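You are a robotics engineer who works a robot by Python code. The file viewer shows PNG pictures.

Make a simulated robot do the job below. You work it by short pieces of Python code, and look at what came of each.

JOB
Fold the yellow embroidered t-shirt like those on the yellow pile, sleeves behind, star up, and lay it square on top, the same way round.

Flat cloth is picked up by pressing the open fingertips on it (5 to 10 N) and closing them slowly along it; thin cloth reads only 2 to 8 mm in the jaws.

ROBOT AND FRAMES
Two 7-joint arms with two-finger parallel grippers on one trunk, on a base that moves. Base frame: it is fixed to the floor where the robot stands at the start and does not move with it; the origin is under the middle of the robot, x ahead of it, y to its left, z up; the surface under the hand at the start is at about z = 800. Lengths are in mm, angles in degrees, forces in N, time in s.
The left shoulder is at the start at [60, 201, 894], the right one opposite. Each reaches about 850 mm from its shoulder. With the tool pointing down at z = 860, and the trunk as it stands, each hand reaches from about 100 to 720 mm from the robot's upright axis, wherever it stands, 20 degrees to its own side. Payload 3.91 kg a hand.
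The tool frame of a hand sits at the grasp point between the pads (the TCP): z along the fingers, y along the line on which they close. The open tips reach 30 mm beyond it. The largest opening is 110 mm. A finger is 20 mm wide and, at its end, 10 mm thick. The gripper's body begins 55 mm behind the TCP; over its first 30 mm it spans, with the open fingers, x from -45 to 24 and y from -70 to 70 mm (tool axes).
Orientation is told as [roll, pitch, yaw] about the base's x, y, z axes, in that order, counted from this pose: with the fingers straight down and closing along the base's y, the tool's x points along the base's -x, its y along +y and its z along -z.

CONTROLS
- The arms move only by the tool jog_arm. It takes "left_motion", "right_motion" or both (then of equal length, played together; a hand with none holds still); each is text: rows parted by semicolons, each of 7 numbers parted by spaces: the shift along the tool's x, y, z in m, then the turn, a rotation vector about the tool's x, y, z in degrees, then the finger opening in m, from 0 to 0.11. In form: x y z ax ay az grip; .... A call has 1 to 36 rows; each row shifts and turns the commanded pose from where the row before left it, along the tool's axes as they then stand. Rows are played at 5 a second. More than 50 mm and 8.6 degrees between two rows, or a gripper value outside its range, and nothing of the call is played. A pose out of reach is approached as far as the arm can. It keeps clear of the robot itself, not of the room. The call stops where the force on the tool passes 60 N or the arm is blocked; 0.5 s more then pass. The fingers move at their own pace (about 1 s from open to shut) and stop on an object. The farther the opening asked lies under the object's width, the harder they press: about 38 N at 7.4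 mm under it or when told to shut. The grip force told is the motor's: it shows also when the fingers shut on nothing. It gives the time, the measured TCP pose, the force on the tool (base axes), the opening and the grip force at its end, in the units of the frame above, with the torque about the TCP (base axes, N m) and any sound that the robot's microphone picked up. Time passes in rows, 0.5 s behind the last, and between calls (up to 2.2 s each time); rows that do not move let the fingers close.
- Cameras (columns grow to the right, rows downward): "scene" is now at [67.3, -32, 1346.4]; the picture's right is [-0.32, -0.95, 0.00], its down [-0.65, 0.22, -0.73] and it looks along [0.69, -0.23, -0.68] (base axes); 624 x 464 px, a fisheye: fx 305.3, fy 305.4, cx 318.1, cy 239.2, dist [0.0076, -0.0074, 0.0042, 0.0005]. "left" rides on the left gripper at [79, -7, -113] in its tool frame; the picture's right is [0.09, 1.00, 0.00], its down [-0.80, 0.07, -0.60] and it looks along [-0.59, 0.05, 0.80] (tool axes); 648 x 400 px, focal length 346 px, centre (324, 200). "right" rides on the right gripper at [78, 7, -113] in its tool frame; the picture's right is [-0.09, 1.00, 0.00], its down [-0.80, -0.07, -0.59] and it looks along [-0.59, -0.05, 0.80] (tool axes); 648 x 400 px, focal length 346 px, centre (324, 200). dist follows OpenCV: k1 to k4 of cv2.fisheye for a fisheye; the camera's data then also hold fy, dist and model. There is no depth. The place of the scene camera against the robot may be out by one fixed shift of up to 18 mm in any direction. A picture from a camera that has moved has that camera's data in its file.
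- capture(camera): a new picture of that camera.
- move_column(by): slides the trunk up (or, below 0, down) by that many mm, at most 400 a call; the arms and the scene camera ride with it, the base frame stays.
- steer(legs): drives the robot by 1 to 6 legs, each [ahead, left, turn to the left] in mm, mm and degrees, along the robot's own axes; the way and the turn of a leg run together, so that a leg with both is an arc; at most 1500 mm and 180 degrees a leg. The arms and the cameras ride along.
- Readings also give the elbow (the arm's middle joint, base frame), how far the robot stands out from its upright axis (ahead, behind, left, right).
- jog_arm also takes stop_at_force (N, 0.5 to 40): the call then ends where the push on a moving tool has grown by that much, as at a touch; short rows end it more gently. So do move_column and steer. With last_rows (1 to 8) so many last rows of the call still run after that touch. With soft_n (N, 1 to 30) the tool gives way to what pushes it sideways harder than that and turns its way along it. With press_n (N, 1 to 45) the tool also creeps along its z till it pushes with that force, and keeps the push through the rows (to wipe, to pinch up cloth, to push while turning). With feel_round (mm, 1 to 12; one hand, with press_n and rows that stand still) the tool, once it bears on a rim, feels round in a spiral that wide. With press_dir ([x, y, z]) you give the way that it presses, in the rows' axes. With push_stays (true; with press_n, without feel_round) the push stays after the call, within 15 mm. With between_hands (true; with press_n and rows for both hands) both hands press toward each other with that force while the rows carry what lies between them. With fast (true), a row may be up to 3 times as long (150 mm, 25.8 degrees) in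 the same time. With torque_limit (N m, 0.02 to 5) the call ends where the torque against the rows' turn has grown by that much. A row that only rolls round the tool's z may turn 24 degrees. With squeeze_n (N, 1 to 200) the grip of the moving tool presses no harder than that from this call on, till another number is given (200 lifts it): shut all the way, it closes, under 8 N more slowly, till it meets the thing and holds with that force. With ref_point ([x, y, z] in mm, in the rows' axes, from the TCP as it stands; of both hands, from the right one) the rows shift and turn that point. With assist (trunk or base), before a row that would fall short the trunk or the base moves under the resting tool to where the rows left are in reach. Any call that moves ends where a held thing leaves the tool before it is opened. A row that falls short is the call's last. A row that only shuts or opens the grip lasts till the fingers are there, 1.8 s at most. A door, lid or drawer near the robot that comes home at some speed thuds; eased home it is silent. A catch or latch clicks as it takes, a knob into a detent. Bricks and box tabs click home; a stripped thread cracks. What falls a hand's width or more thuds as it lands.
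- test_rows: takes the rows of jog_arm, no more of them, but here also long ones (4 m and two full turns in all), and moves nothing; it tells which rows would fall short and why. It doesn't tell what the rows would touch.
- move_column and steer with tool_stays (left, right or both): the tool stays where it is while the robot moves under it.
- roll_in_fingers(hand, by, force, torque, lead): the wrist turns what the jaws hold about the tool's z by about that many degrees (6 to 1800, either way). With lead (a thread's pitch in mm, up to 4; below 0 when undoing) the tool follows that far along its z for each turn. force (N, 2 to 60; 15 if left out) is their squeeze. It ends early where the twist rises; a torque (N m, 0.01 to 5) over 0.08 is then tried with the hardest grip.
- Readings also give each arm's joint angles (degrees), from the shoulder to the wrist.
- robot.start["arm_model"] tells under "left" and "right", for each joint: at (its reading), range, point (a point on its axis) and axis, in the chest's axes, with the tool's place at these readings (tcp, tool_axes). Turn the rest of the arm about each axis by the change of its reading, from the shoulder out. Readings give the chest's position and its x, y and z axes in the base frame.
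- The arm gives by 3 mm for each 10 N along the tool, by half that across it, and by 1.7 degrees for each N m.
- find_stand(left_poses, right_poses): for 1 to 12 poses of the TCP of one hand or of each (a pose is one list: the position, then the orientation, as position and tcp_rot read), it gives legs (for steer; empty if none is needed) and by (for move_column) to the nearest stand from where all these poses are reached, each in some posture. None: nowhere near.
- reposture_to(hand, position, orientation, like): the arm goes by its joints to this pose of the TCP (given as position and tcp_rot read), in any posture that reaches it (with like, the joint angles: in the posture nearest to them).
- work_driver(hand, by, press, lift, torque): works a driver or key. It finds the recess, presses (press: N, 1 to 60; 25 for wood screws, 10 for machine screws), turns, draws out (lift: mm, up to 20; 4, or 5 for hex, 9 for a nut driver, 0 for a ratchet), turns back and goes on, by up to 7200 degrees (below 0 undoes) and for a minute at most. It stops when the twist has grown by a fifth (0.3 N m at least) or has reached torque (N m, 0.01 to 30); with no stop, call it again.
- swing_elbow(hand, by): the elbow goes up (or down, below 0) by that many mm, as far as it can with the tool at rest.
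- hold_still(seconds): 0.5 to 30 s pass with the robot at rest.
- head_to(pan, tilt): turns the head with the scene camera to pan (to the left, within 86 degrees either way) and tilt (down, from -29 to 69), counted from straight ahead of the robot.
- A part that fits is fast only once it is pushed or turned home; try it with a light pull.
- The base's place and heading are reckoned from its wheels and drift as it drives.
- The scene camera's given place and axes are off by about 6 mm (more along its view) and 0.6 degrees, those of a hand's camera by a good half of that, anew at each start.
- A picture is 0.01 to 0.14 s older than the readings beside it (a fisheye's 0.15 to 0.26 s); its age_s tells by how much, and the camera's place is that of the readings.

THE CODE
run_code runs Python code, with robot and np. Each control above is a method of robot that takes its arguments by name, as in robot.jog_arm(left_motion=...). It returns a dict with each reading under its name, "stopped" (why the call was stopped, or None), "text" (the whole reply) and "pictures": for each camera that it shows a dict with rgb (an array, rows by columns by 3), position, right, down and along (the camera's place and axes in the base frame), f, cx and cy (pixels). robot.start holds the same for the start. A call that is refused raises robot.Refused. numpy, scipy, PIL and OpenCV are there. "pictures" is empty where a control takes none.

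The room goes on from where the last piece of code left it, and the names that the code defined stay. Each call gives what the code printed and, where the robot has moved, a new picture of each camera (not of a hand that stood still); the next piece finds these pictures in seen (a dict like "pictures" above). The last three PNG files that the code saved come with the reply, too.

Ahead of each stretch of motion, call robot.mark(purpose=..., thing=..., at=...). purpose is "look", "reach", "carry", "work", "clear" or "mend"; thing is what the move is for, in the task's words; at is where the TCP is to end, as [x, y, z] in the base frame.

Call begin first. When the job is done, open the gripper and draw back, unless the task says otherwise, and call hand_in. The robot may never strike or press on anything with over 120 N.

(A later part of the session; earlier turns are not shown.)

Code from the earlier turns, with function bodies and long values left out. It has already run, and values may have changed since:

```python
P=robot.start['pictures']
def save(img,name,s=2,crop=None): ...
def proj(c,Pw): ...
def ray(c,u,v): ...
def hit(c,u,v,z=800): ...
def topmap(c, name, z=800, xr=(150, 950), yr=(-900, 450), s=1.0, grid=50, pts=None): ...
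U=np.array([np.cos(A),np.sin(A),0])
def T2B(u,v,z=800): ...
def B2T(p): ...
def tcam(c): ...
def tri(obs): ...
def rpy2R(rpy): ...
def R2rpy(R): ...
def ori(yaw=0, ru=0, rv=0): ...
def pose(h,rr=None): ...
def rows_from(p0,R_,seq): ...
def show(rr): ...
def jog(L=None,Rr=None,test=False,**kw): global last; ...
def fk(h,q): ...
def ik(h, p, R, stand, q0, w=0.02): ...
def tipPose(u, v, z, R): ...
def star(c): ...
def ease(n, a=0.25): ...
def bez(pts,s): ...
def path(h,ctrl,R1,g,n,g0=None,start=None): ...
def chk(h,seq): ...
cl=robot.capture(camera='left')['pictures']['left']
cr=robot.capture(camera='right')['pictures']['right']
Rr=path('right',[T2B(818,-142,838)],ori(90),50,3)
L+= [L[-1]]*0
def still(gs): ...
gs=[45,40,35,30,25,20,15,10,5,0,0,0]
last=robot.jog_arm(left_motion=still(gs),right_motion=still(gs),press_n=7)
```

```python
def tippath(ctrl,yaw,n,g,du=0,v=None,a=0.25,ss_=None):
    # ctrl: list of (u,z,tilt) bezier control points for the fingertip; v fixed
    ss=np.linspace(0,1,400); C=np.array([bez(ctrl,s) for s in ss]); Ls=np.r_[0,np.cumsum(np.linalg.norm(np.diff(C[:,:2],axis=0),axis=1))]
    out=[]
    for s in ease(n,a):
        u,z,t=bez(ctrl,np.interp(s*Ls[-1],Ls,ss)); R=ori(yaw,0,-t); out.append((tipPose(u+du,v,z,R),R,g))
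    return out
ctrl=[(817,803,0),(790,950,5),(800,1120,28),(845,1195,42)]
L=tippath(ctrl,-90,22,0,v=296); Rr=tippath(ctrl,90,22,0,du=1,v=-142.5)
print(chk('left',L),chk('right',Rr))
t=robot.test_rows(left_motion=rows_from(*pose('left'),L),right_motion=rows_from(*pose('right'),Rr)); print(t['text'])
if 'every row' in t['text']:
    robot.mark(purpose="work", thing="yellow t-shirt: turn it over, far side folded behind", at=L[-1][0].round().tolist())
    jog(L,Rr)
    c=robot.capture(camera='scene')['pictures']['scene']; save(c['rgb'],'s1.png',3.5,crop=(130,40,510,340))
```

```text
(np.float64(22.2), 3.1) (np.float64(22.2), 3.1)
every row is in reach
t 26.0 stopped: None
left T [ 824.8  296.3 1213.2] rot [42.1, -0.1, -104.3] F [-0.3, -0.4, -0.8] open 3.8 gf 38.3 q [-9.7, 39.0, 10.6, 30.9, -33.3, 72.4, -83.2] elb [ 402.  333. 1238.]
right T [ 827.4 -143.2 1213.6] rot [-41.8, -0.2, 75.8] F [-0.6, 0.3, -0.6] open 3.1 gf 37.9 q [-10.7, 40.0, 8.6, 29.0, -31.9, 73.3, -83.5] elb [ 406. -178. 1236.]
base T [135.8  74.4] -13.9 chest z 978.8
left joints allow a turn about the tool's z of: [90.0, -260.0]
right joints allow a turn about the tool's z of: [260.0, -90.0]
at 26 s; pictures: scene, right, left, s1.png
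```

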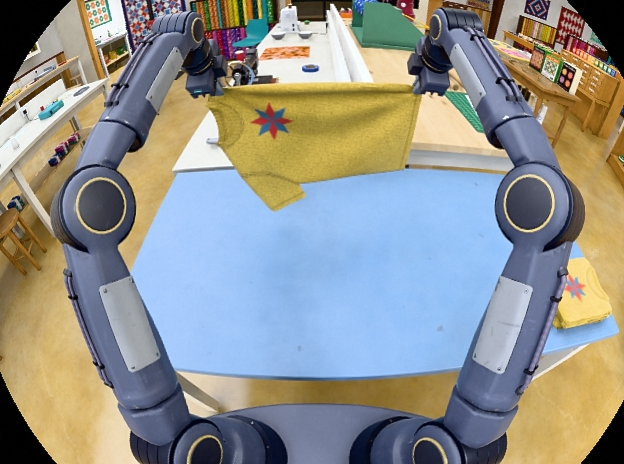

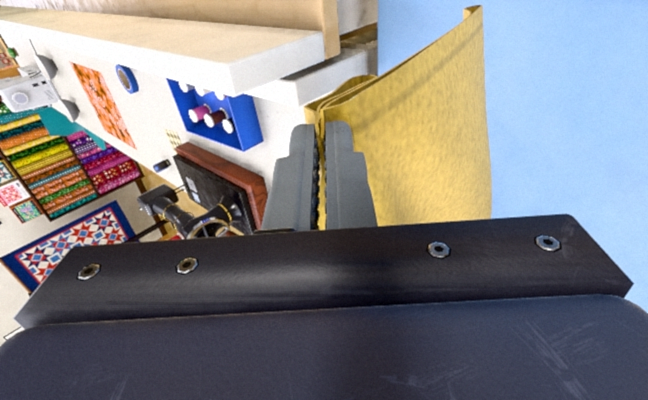

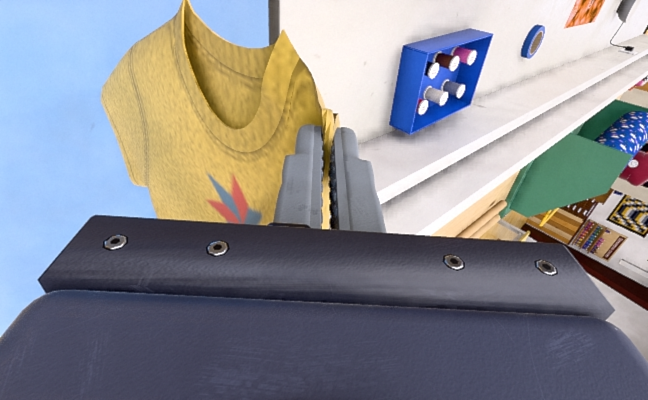

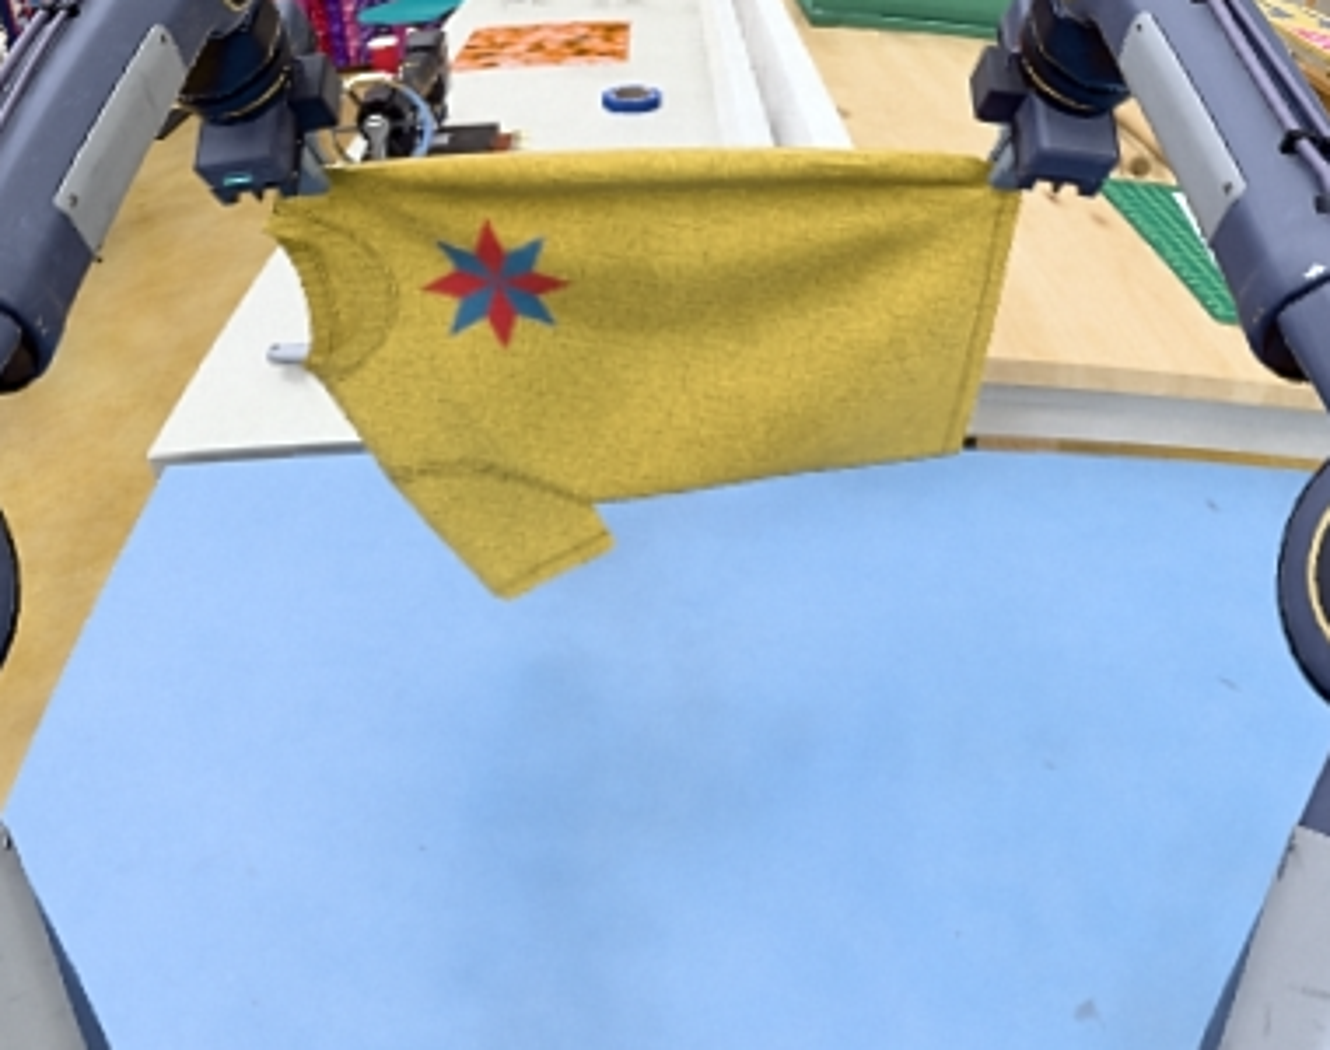

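```python
SC_OFF=np.array([-15,0,0])
def scn(c=None):
    c=c or robot.capture(camera='scene')['pictures']['scene']
    d=dict(c); d['position']=np.asarray(c['position'])+T2B(SC_OFF[0],SC_OFF[1],SC_OFF[2]); return d
cs=scn(); cl=robot.capture(camera='left')['pictures']['left']; cr=robot.capture(camera='right')['pictures']['right']
save(cl['rgb'],'s1.png',3,crop=(50,0,400,250)); save(cr['rgb'],'s2.png',3,crop=(250,0,600,250))
for nm,o in (('tip',[(cs,130+505/3.5,40+600/3.5),(cl,101,93)]),('slv2',[(cs,130+612/3.5,40+541/3.5),(cl,133,182)]),('hem',[(cs,130+962/3.5,40+451/3.5),(cr,481,6)])):
    p,e=tri(o); print(nm,B2T(p).round(),e)
```

```text
tip [831. 205. 819.] [array([-0.6,  0.5]), array([1.8, 1.6])]
slv2 [825. 114. 885.] [array([-0.9,  1. ]), array([2.6, 2. ])]
hem [ 877. -165.  946.] [array([-0.5, -0.4]), array([ 1.7, -2.1])]
at 27 s; pictures: s1.png, s2.png
```

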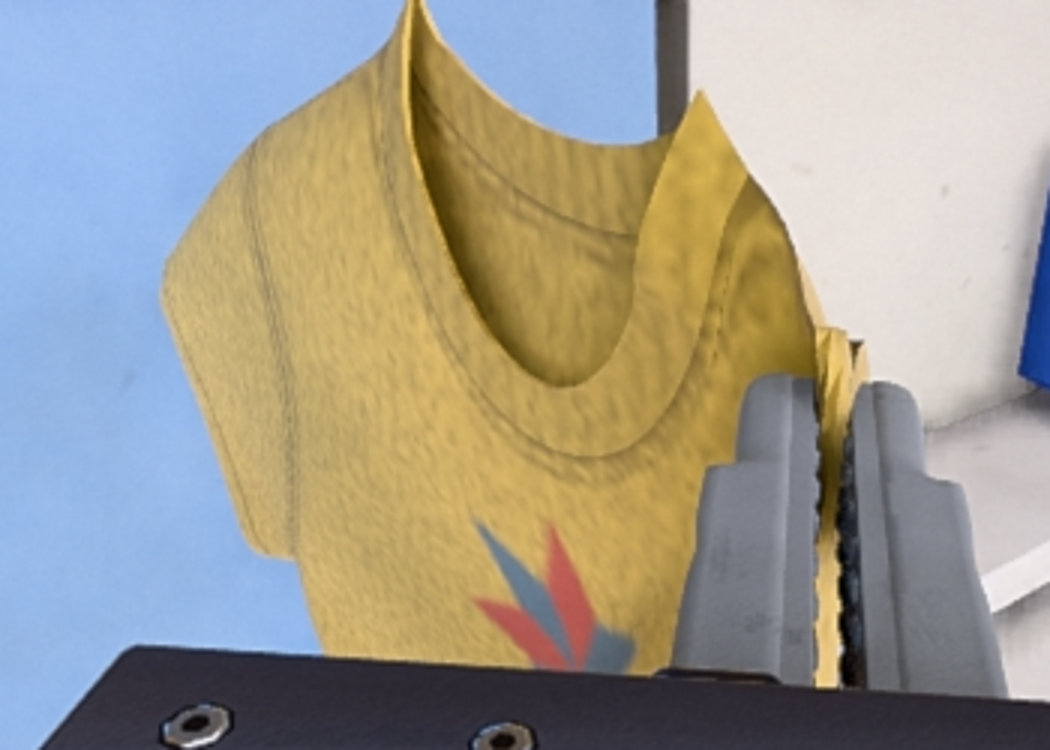

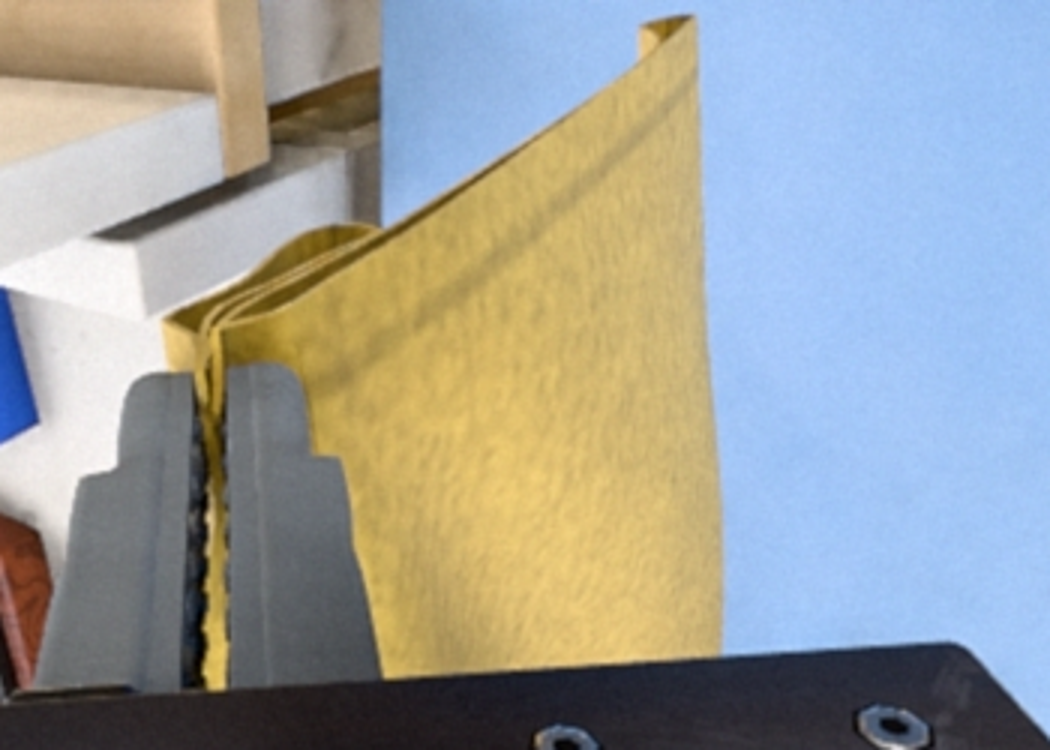

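```python
ctrl=[(845,1195,42),(715,1125,42),(545,935,30),(447,820,14)]
La=tippath(ctrl,-90,32,0,v=296,a=0.15); Ra=tippath(ctrl,90,32,0,du=1,v=-142.5,a=0.15)
print([B2T(x[0]+30*x[1][:,2]).round().tolist() for x in La[::3]])
t=robot.test_rows(left_motion=rows_from(*pose('left'),La),right_motion=rows_from(*pose('right'),Ra)); print(t['text'])
robot.mark(purpose="work", thing="yellow t-shirt: lay it face down, first side folded in", at=La[-1][0].round().tolist())
jog(La[:17],Ra[:17])
cs=scn(); save(cs['rgb'],'s1.png',3.5,crop=(130,100,510,400))
```

```text
[[841.0, 296.0, 1193.0], [807.0, 296.0, 1172.0], [760.0, 296.0, 1138.0], [716.0, 296.0, 1101.0], [673.0, 296.0, 1062.0], [632.0, 296.0, 1022.0], [591.0, 296.0, 981.0], [552.0, 296.0, 939.0], [513.0, 296.0, 896.0], [475.0, 296.0, 853.0], [450.0, 296.0, 824.0]]
every row is in reach
t 30.6 stopped: None
left T [ 601.   296.  1034.5] rot [32.9, -0.2, -104.3] F [-0.3, 0.0, -0.5] open 3.8 gf 38.0 q [-4.4, 2.1, 7.1, 109.8, -35.2, 42.6, -63.7] elb [ 204.  391. 1297.]
right T [ 601.8 -142.5 1034.1] rot [-33.0, 0.0, 75.7] F [-0.6, 0.7, -0.6] open 3.1 gf 38.4 q [-7.3, 2.4, 4.9, 109.9, -36.1, 42.7, -62.2] elb [ 206. -241. 1297.]
base T [135.8  74.4] -13.9 chest z 978.9
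left joints allow a turn about the tool's z of: [110.0, -230.0]
right joints allow a turn about the tool's z of: [230.0, -110.0]
at 31 s; pictures: scene, right, left, s1.png
```

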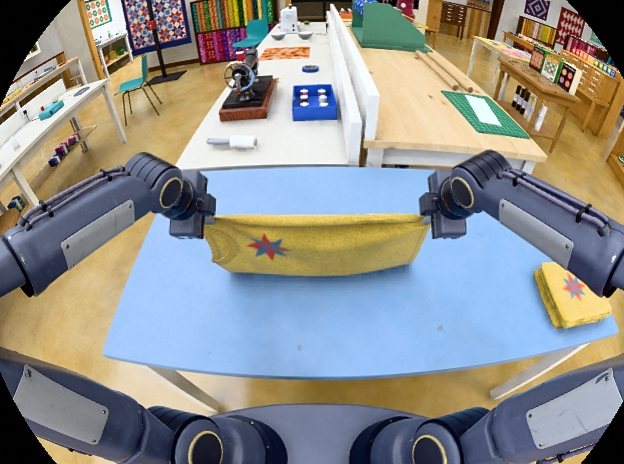

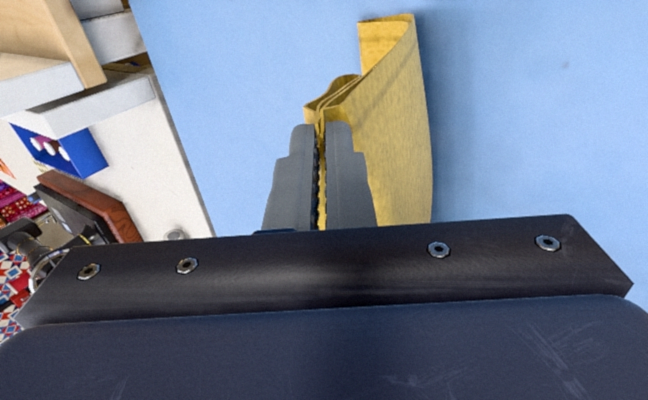

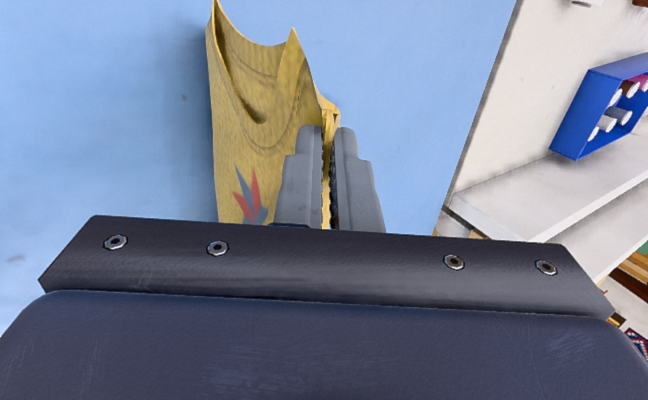

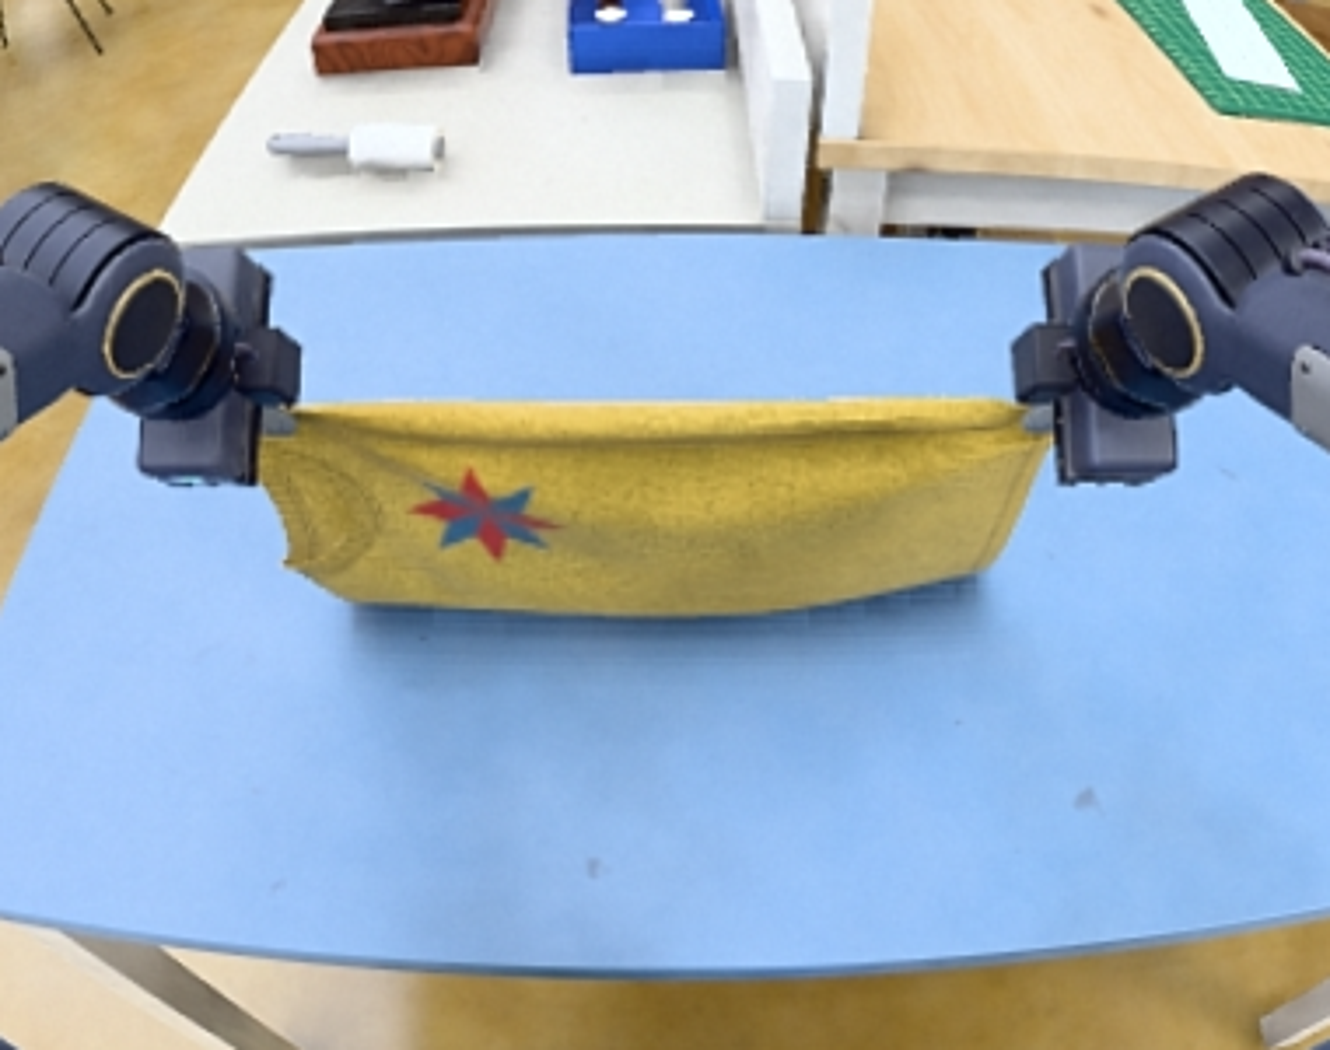

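```python
jog(La[17:],Ra[17:])
cs=scn(); save(cs['rgb'],'s1.png',3.5,crop=(130,100,510,400))
topmap(tcam(cs),'m0.png',z=805,xr=(330,900),yr=(-300,450),s=1.8)
```

```text
t 36.4 stopped: None
left T [439.6 296.7 849.2] rot [13.8, 0.0, -104.3] F [0.0, -0.4, -0.1] open 3.8 gf 37.6 q [0.2, 5.3, 1.6, 142.5, -49.7, 26.5, -47.2] elb [ 224.  392. 1295.]
right T [ 440.9 -143.4  849.2] rot [-13.9, -0.1, 75.9] F [-0.1, 0.6, -0.3] open 3.1 gf 37.8 q [-2.7, 5.7, -0.5, 142.5, -49.9, 26.4, -46.0] elb [ 226. -241. 1296.]
base T [135.8  74.4] -13.9 chest z 978.9
left joints allow a turn about the tool's z of: [130.0, -220.0]
right joints allow a turn about the tool's z of: [220.0, -130.0]
at 36 s; pictures: scene, right, left, s1.png, m0.png
```

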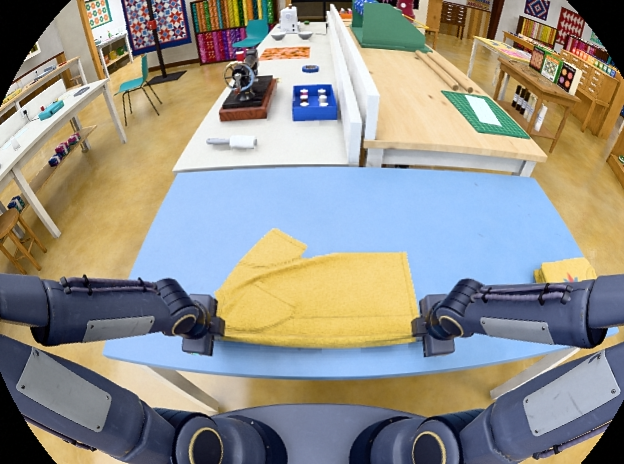

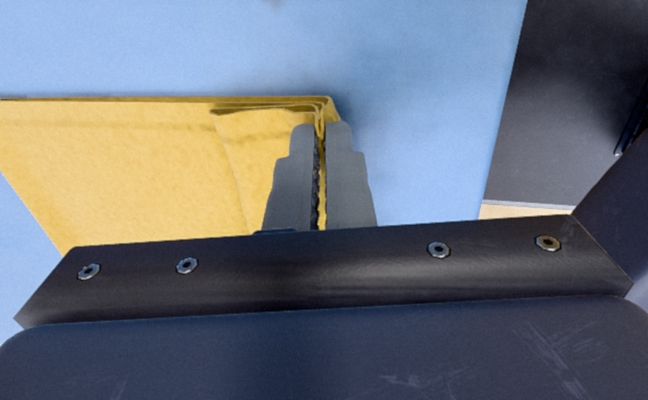

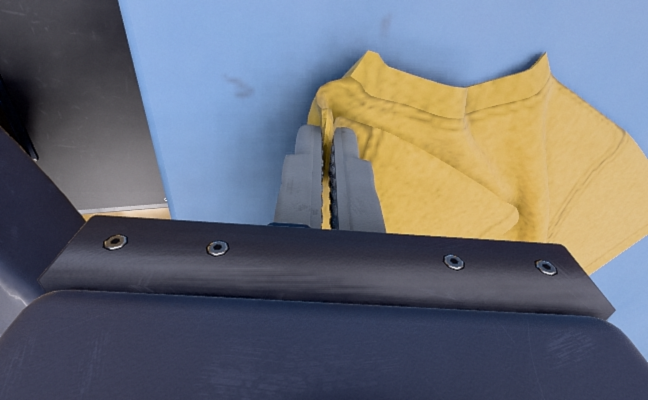

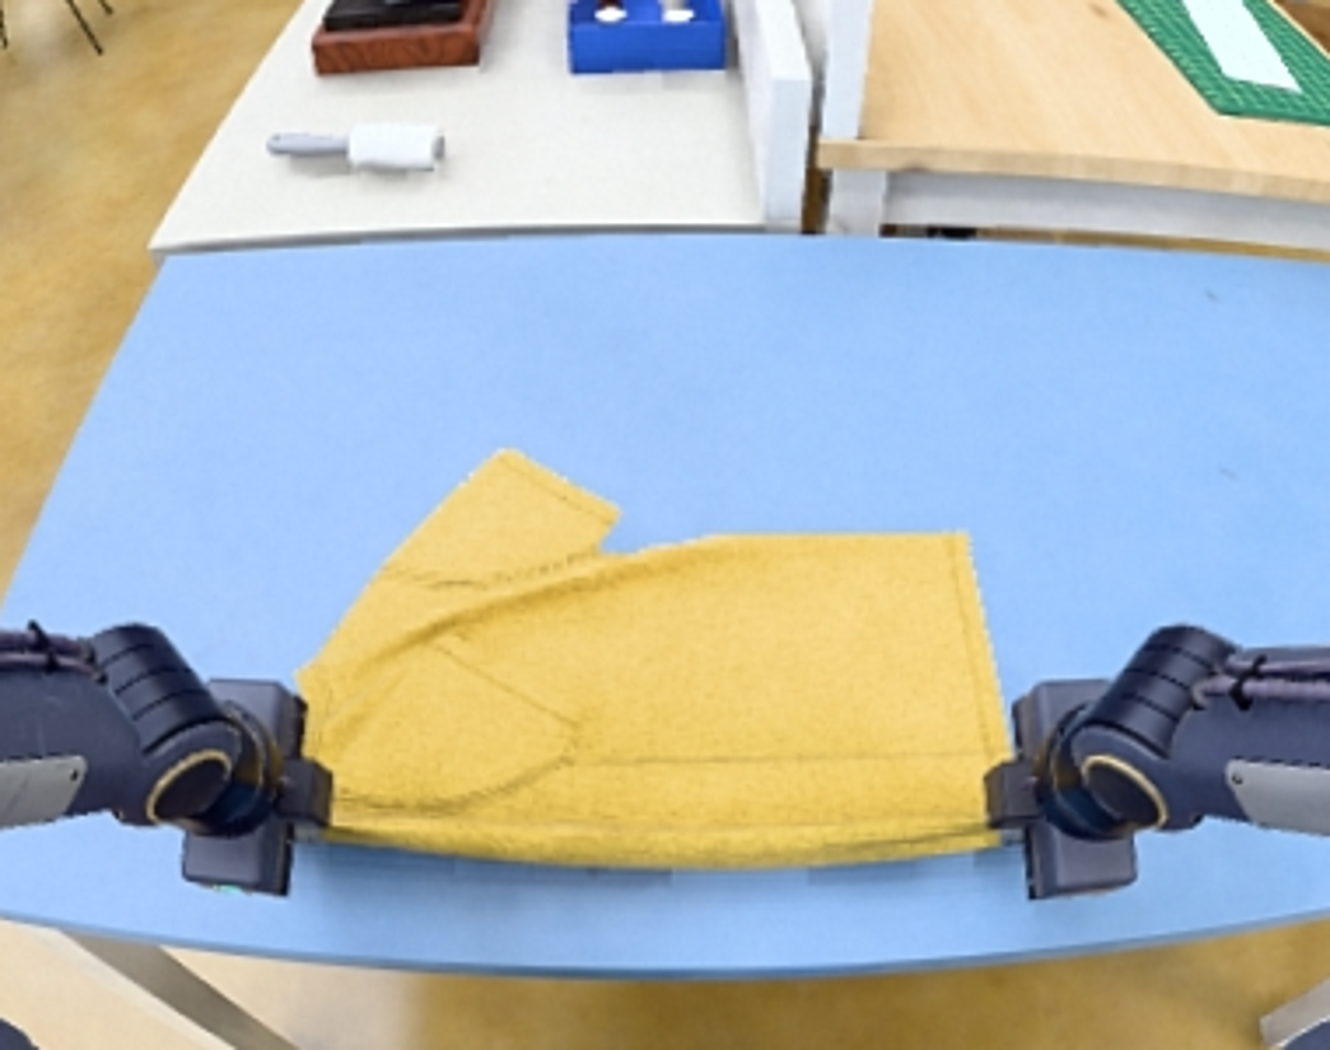

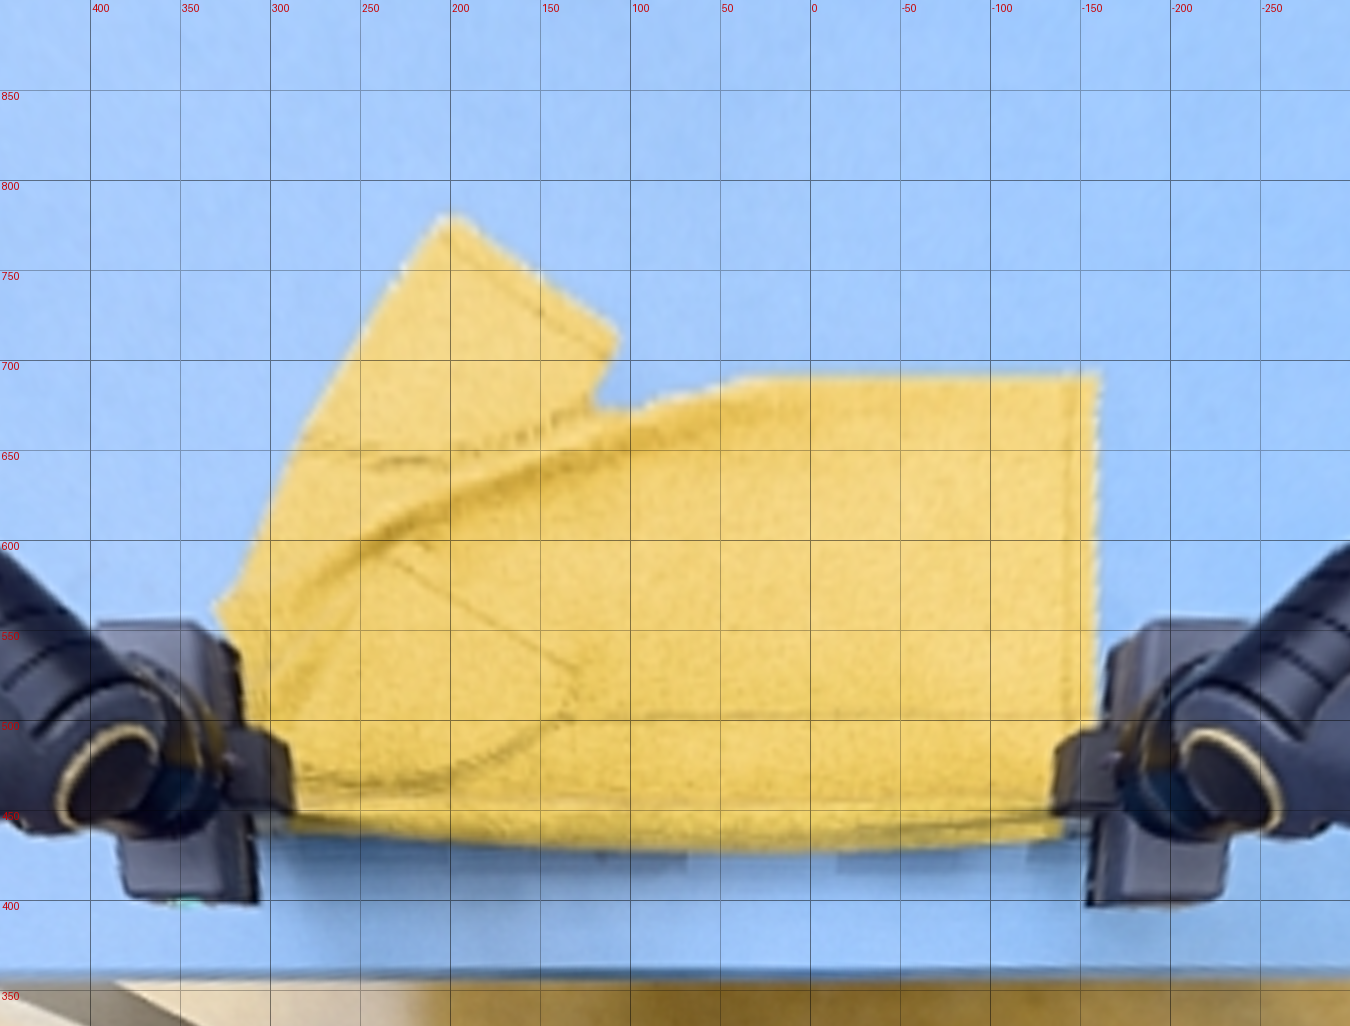

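```python
robot.mark(purpose="clear", thing="yellow t-shirt, first fold", at=T2B(470,296,930).round().tolist())
def rel(h,v,yaw):
    p,R=pose(h); out=[(p,R,20),(p,R,36),(p,R,36)]
    out+=path(h,[T2B(432,v,890),T2B(470,v,935)],ori(yaw,0,-5),36,6)
    return out
L=rel('left',296,-90); Rr=rel('right',-142,90)
jog(L,Rr)
cs=scn(); save(cs['rgb'],'s1.png',3.5,crop=(130,100,510,400))
topmap(tcam(cs),'m0.png',z=805,xr=(330,900),yr=(-300,450),s=1.8)
cl=robot.capture(camera='left')['pictures']['left']; cr=robot.capture(camera='right')['pictures']['right']
print(proj(cs,cl['position']),proj(cs,cr['position']),B2T(cl['position']))
print(proj(P['scene'],P['left']['position']),proj(P['scene'],P['right']['position']))
```

```text
t 39.3 stopped: None
left T [469.7 295.4 935.1] rot [4.9, 0.1, -103.9] F [-0.2, 0.0, -0.4] open 35.7 gf 0.0 q [-2.4, 1.2, 5.9, 124.1, -25.6, 55.3, -67.4] elb [ 199.  392. 1297.]
right T [ 469.9 -141.3  935.1] rot [-5.0, 0.1, 75.8] F [-0.2, 0.0, -0.3] open 36.0 gf 0.0 q [-5.0, 1.4, 4.2, 124.3, -25.6, 55.2, -66.7] elb [ 201. -242. 1297.]
base T [135.8  74.4] -13.9 chest z 978.8
left joints allow a turn about the tool's z of: [100.0, -240.0]
right joints allow a turn about the tool's z of: [240.0, -100.0]
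[142.45724111 268.25979477] [491.95212999 268.24673689] [ 452.18717695  372.71296865 1047.9       ]
[123.39341785 199.96863239] [376.12440618 103.80600379]
at 39 s; pictures: scene, right, left, s1.png, m0.png
```

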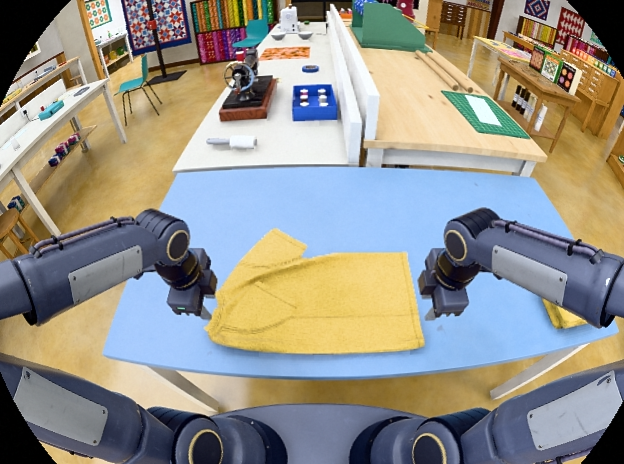

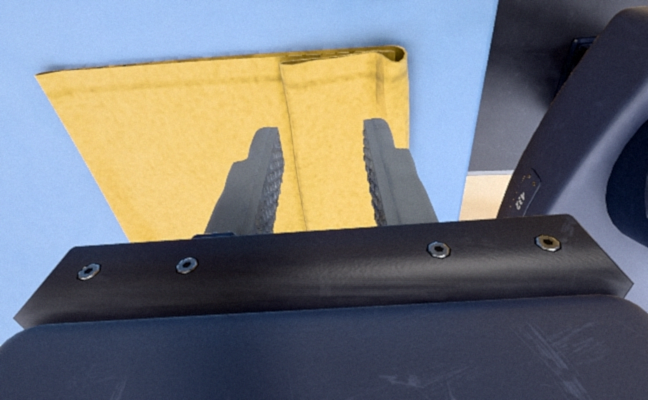

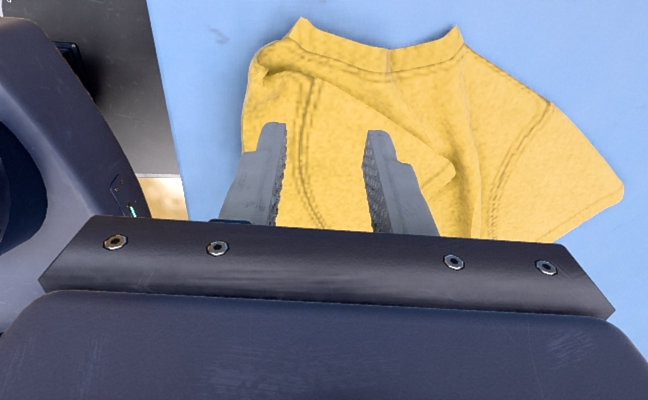

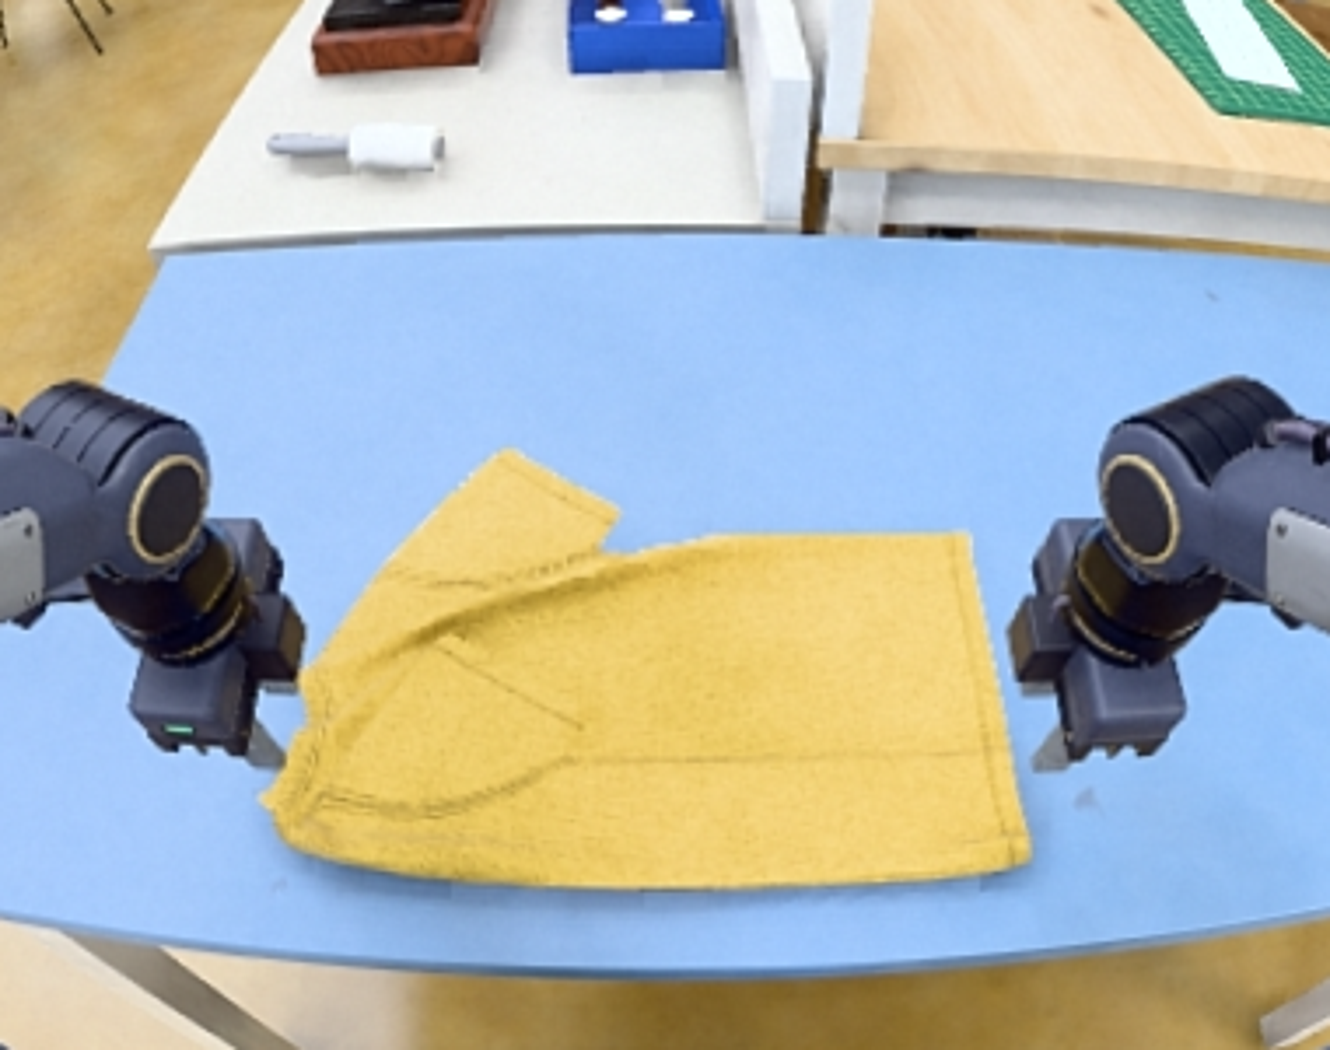

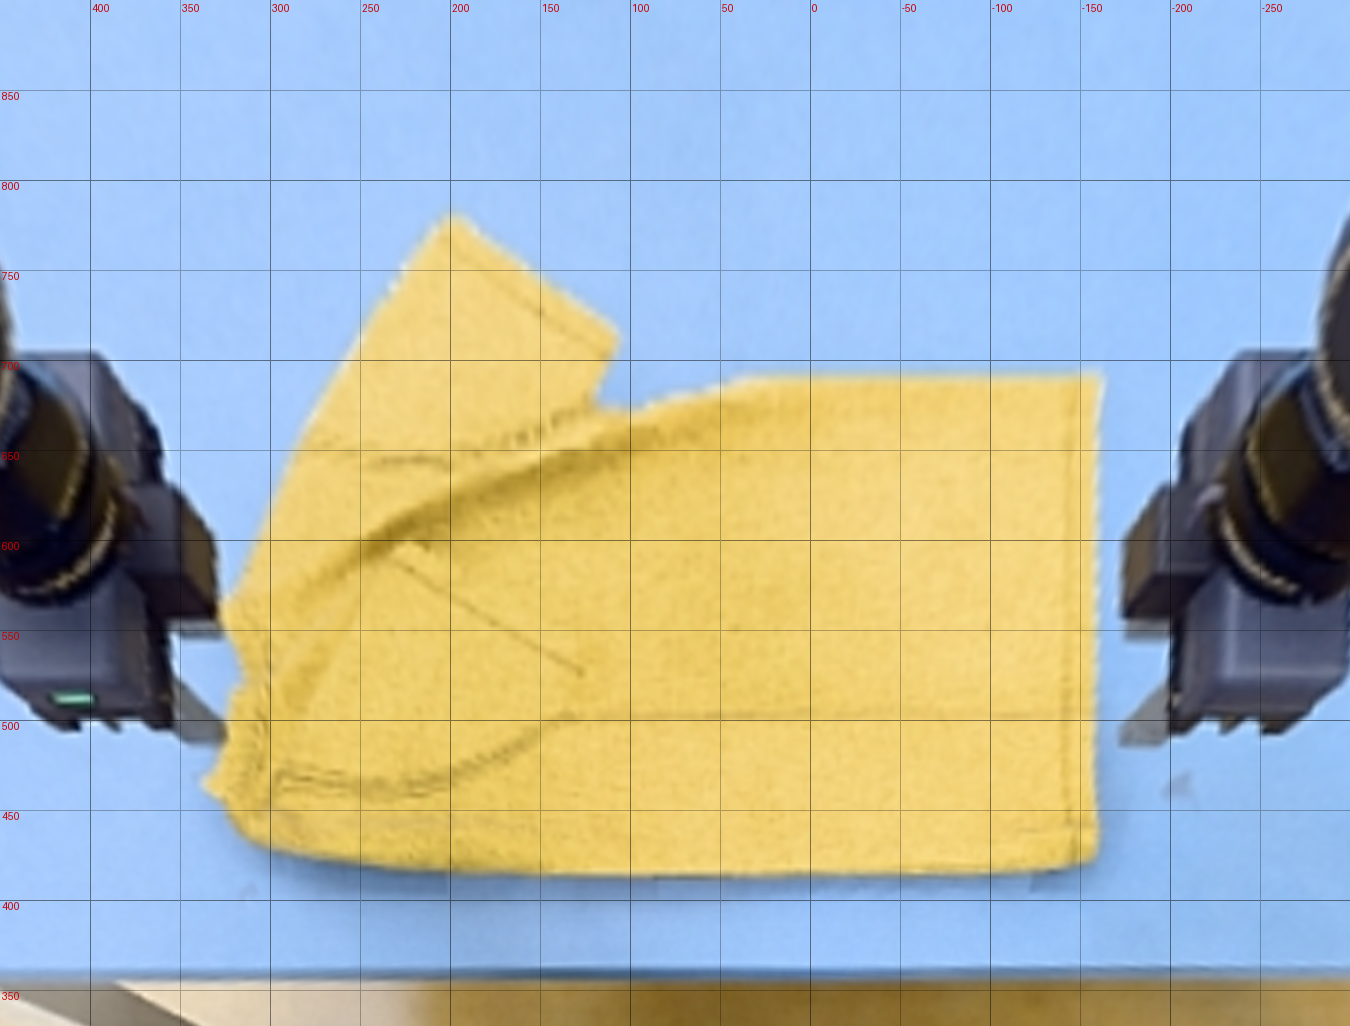

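```python
topmap(tcam(cl),'m2.png',z=806,xr=(380,820),yr=(150,380),s=2.5,grid=25)
robot.mark(purpose="reach", thing="yellow t-shirt, far sleeve and hem corner", at=T2B(745,188,832).round().tolist())
L=path('left',[T2B(700,205,950),T2B(743,188,910),T2B(743,188,858)],ori(-90),36,11)
Rr=path('right',[T2B(620,-141,950),T2B(670,-141,910),T2B(670,-141,858)],ori(90),32,11)
print(chk('left',L),chk('right',Rr))
jog(L,Rr)
cl=robot.capture(camera='left')['pictures']['left']; cr=robot.capture(camera='right')['pictures']['right']
topmap(tcam(cl),'m0.png',z=804,xr=(580,830),yr=(90,300),s=3,grid=25,pts=[(743,188),(725,188),(761,188)])
topmap(tcam(cr),'m1.png',z=804,xr=(450,750),yr=(-230,-50),s=3,grid=25,pts=[(670,-141),(654,-141),(686,-141)])
```

```text
(np.float64(36.8), 0.5) (np.float64(26.7), 0.6)
t 42.1 stopped: None
left T [743.1 187.5 858. ] rot [0.1, 0.2, -104.4] F [0.0, 0.0, 0.0] open 35.7 gf 0.1 q [-8.3, 56.2, 7.1, 60.5, -27.4, 70.2, -67.0] elb [ 470.  303. 1170.]
right T [ 670.1 -141.7  857.5] rot [0.1, 0.0, 76.0] F [-0.1, 0.1, -0.1] open 32.2 gf 0.0 q [-0.3, 39.9, 2.3, 84.1, -25.3, 59.3, -74.3] elb [ 409. -214. 1223.]
base T [135.8  74.4] -13.9 chest z 978.9
left joints allow a turn about the tool's z of: [110.0, -270.0]
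right joints allow a turn about the tool's z of: [300.0, -110.0]
at 42 s; pictures: scene, right, left, m2.png, m0.png, m1.png
```

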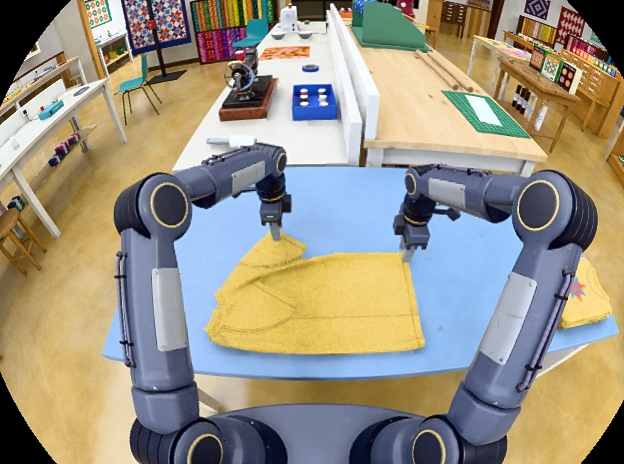

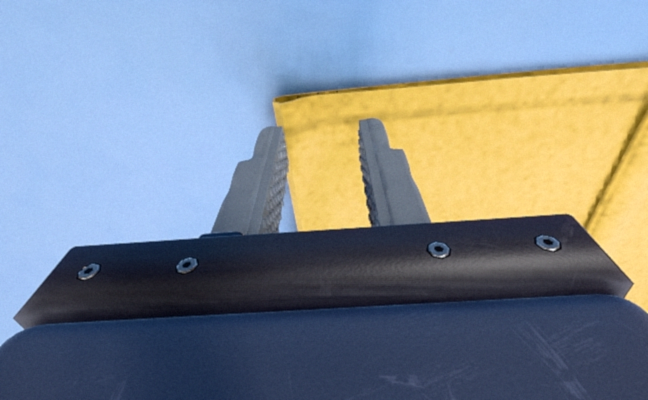

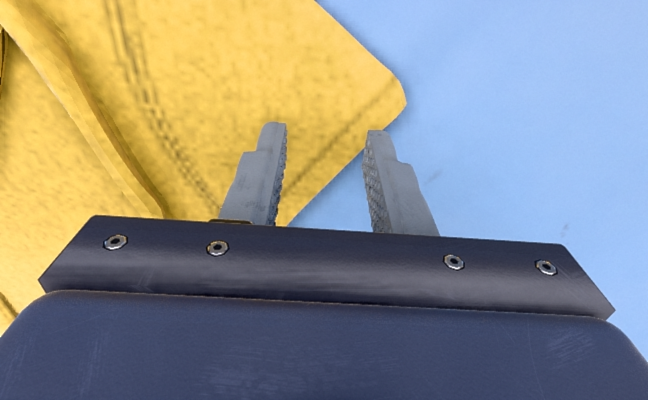

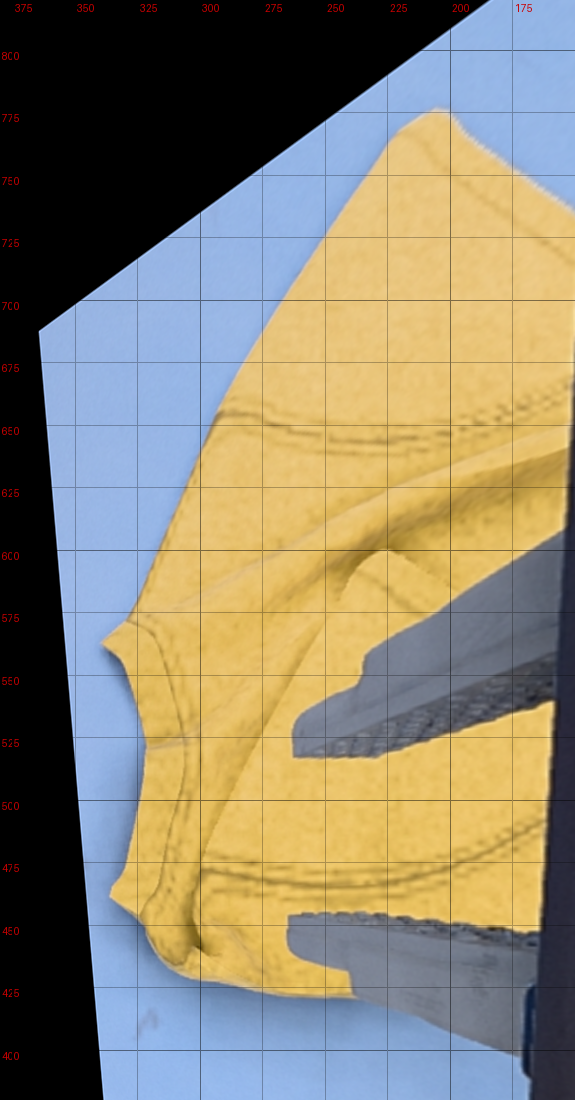

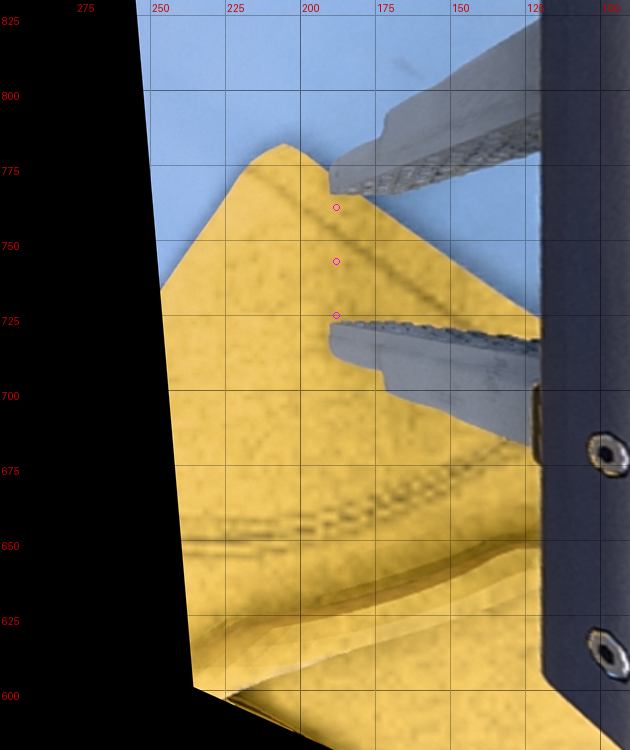

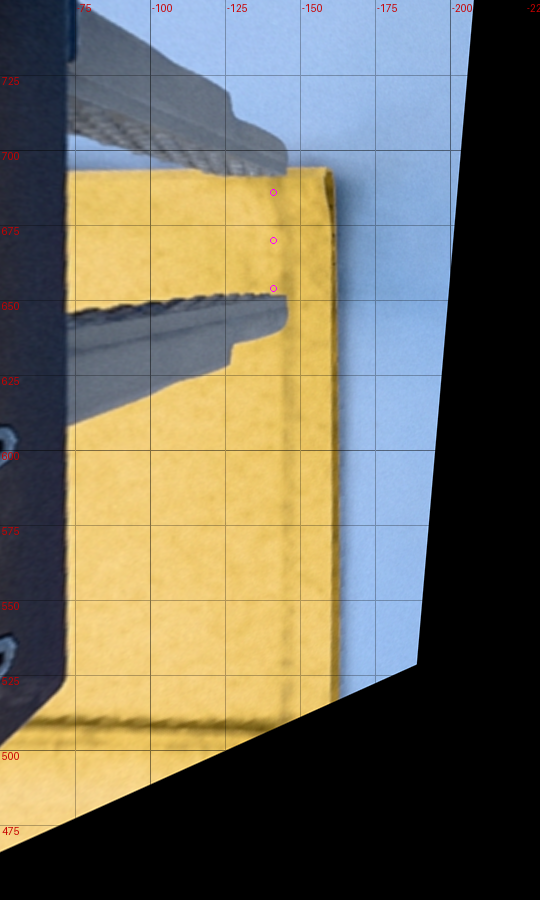

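```python
L=path('left',[T2B(743,192,837)],ori(-90),36,3)
Rr=path('right',[T2B(670,-141,837)],ori(90),32,3)
jog(L,Rr)
last=robot.jog_arm(left_motion=still([36]*4),right_motion=still([32]*4),press_n=7); show(last)
def closing(h,g0,gs,shift):
    # shift: total base-frame shift of the TCP spread over the closing
    p,R=pose(h); return [(p+shift*min(1,(g0-g)/(g0-3)),R,g) for g in gs]
L=closing('left',36,[31,26,21,16,11,6,0,0],U*0)
Rr=closing('right',32,[28,24,20,15,10,5,0,0],-U*13)
jog(L,Rr,press_n=7)
cs=scn(); topmap(tcam(cs),'m0.png',z=805,xr=(330,900),yr=(-300,450),s=1.8)
```

```text
t 43.2 stopped: None
left T [743.1 192.6 836.9] rot [0.0, 0.2, -103.9] F [0.1, 0.0, 0.1] open 35.7 gf 0.0 q [-7.3, 57.4, 6.6, 61.7, -27.7, 67.6, -66.6] elb [ 475.  305. 1162.]
right T [ 670.  -141.3  837.5] rot [0.2, 0.0, 75.4] F [-0.1, 0.1, 0.4] open 32.2 gf 0.1 q [0.1, 41.7, 1.8, 84.9, -25.7, 56.7, -73.4] elb [ 418. -214. 1216.]
base T [135.8  74.4] -13.9 chest z 978.9
left joints allow a turn about the tool's z of: [120.0, -270.0]
right joints allow a turn about the tool's z of: [300.0, -110.0]
t 44.2 stopped: None
left T [743.2 192.2 832.3] rot [0.2, 0.1, -103.9] F [-0.9, 0.5, 7.6] open 35.7 gf 0.5 q [-7.1, 57.9, 6.5, 61.7, -27.8, 66.8, -66.5] elb [ 476.  304. 1160.]
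right T [ 669.8 -141.3  832.2] rot [0.1, 0.1, 75.4] F [-0.8, -0.1, 8.8] open 32.2 gf 0.0 q [0.3, 42.4, 1.6, 85.0, -26.0, 55.8, -73.3] elb [ 420. -213. 1214.]
base T [135.8  74.4] -13.9 chest z 979.2
left joints allow a turn about the tool's z of: [120.0, -270.0]
right joints allow a turn about the tool's z of: [300.0, -110.0]
t 46.2 stopped: None
left T [743.4 192.4 832.4] rot [0.3, -0.2, -104.1] F [0.4, 0.4, 6.6] open 2.1 gf 38.0 q [-6.9, 57.8, 6.7, 61.9, -27.7, 66.6, -66.9] elb [ 475.  306. 1160.]
right T [ 658.2 -141.   832.3] rot [-0.4, 0.2, 75.6] F [1.2, -0.4, 8.0] open 3.1 gf 38.2 q [0.1, 40.5, 1.4, 88.5, -26.5, 53.9, -72.5] elb [ 412. -214. 1220.]
base T [135.8  74.4] -13.9 chest z 978.9
left joints allow a turn about the tool's z of: [120.0, -270.0]
right joints allow a turn about the tool's z of: [300.0, -110.0]
at 46 s; pictures: scene, right, left, m0.png
```

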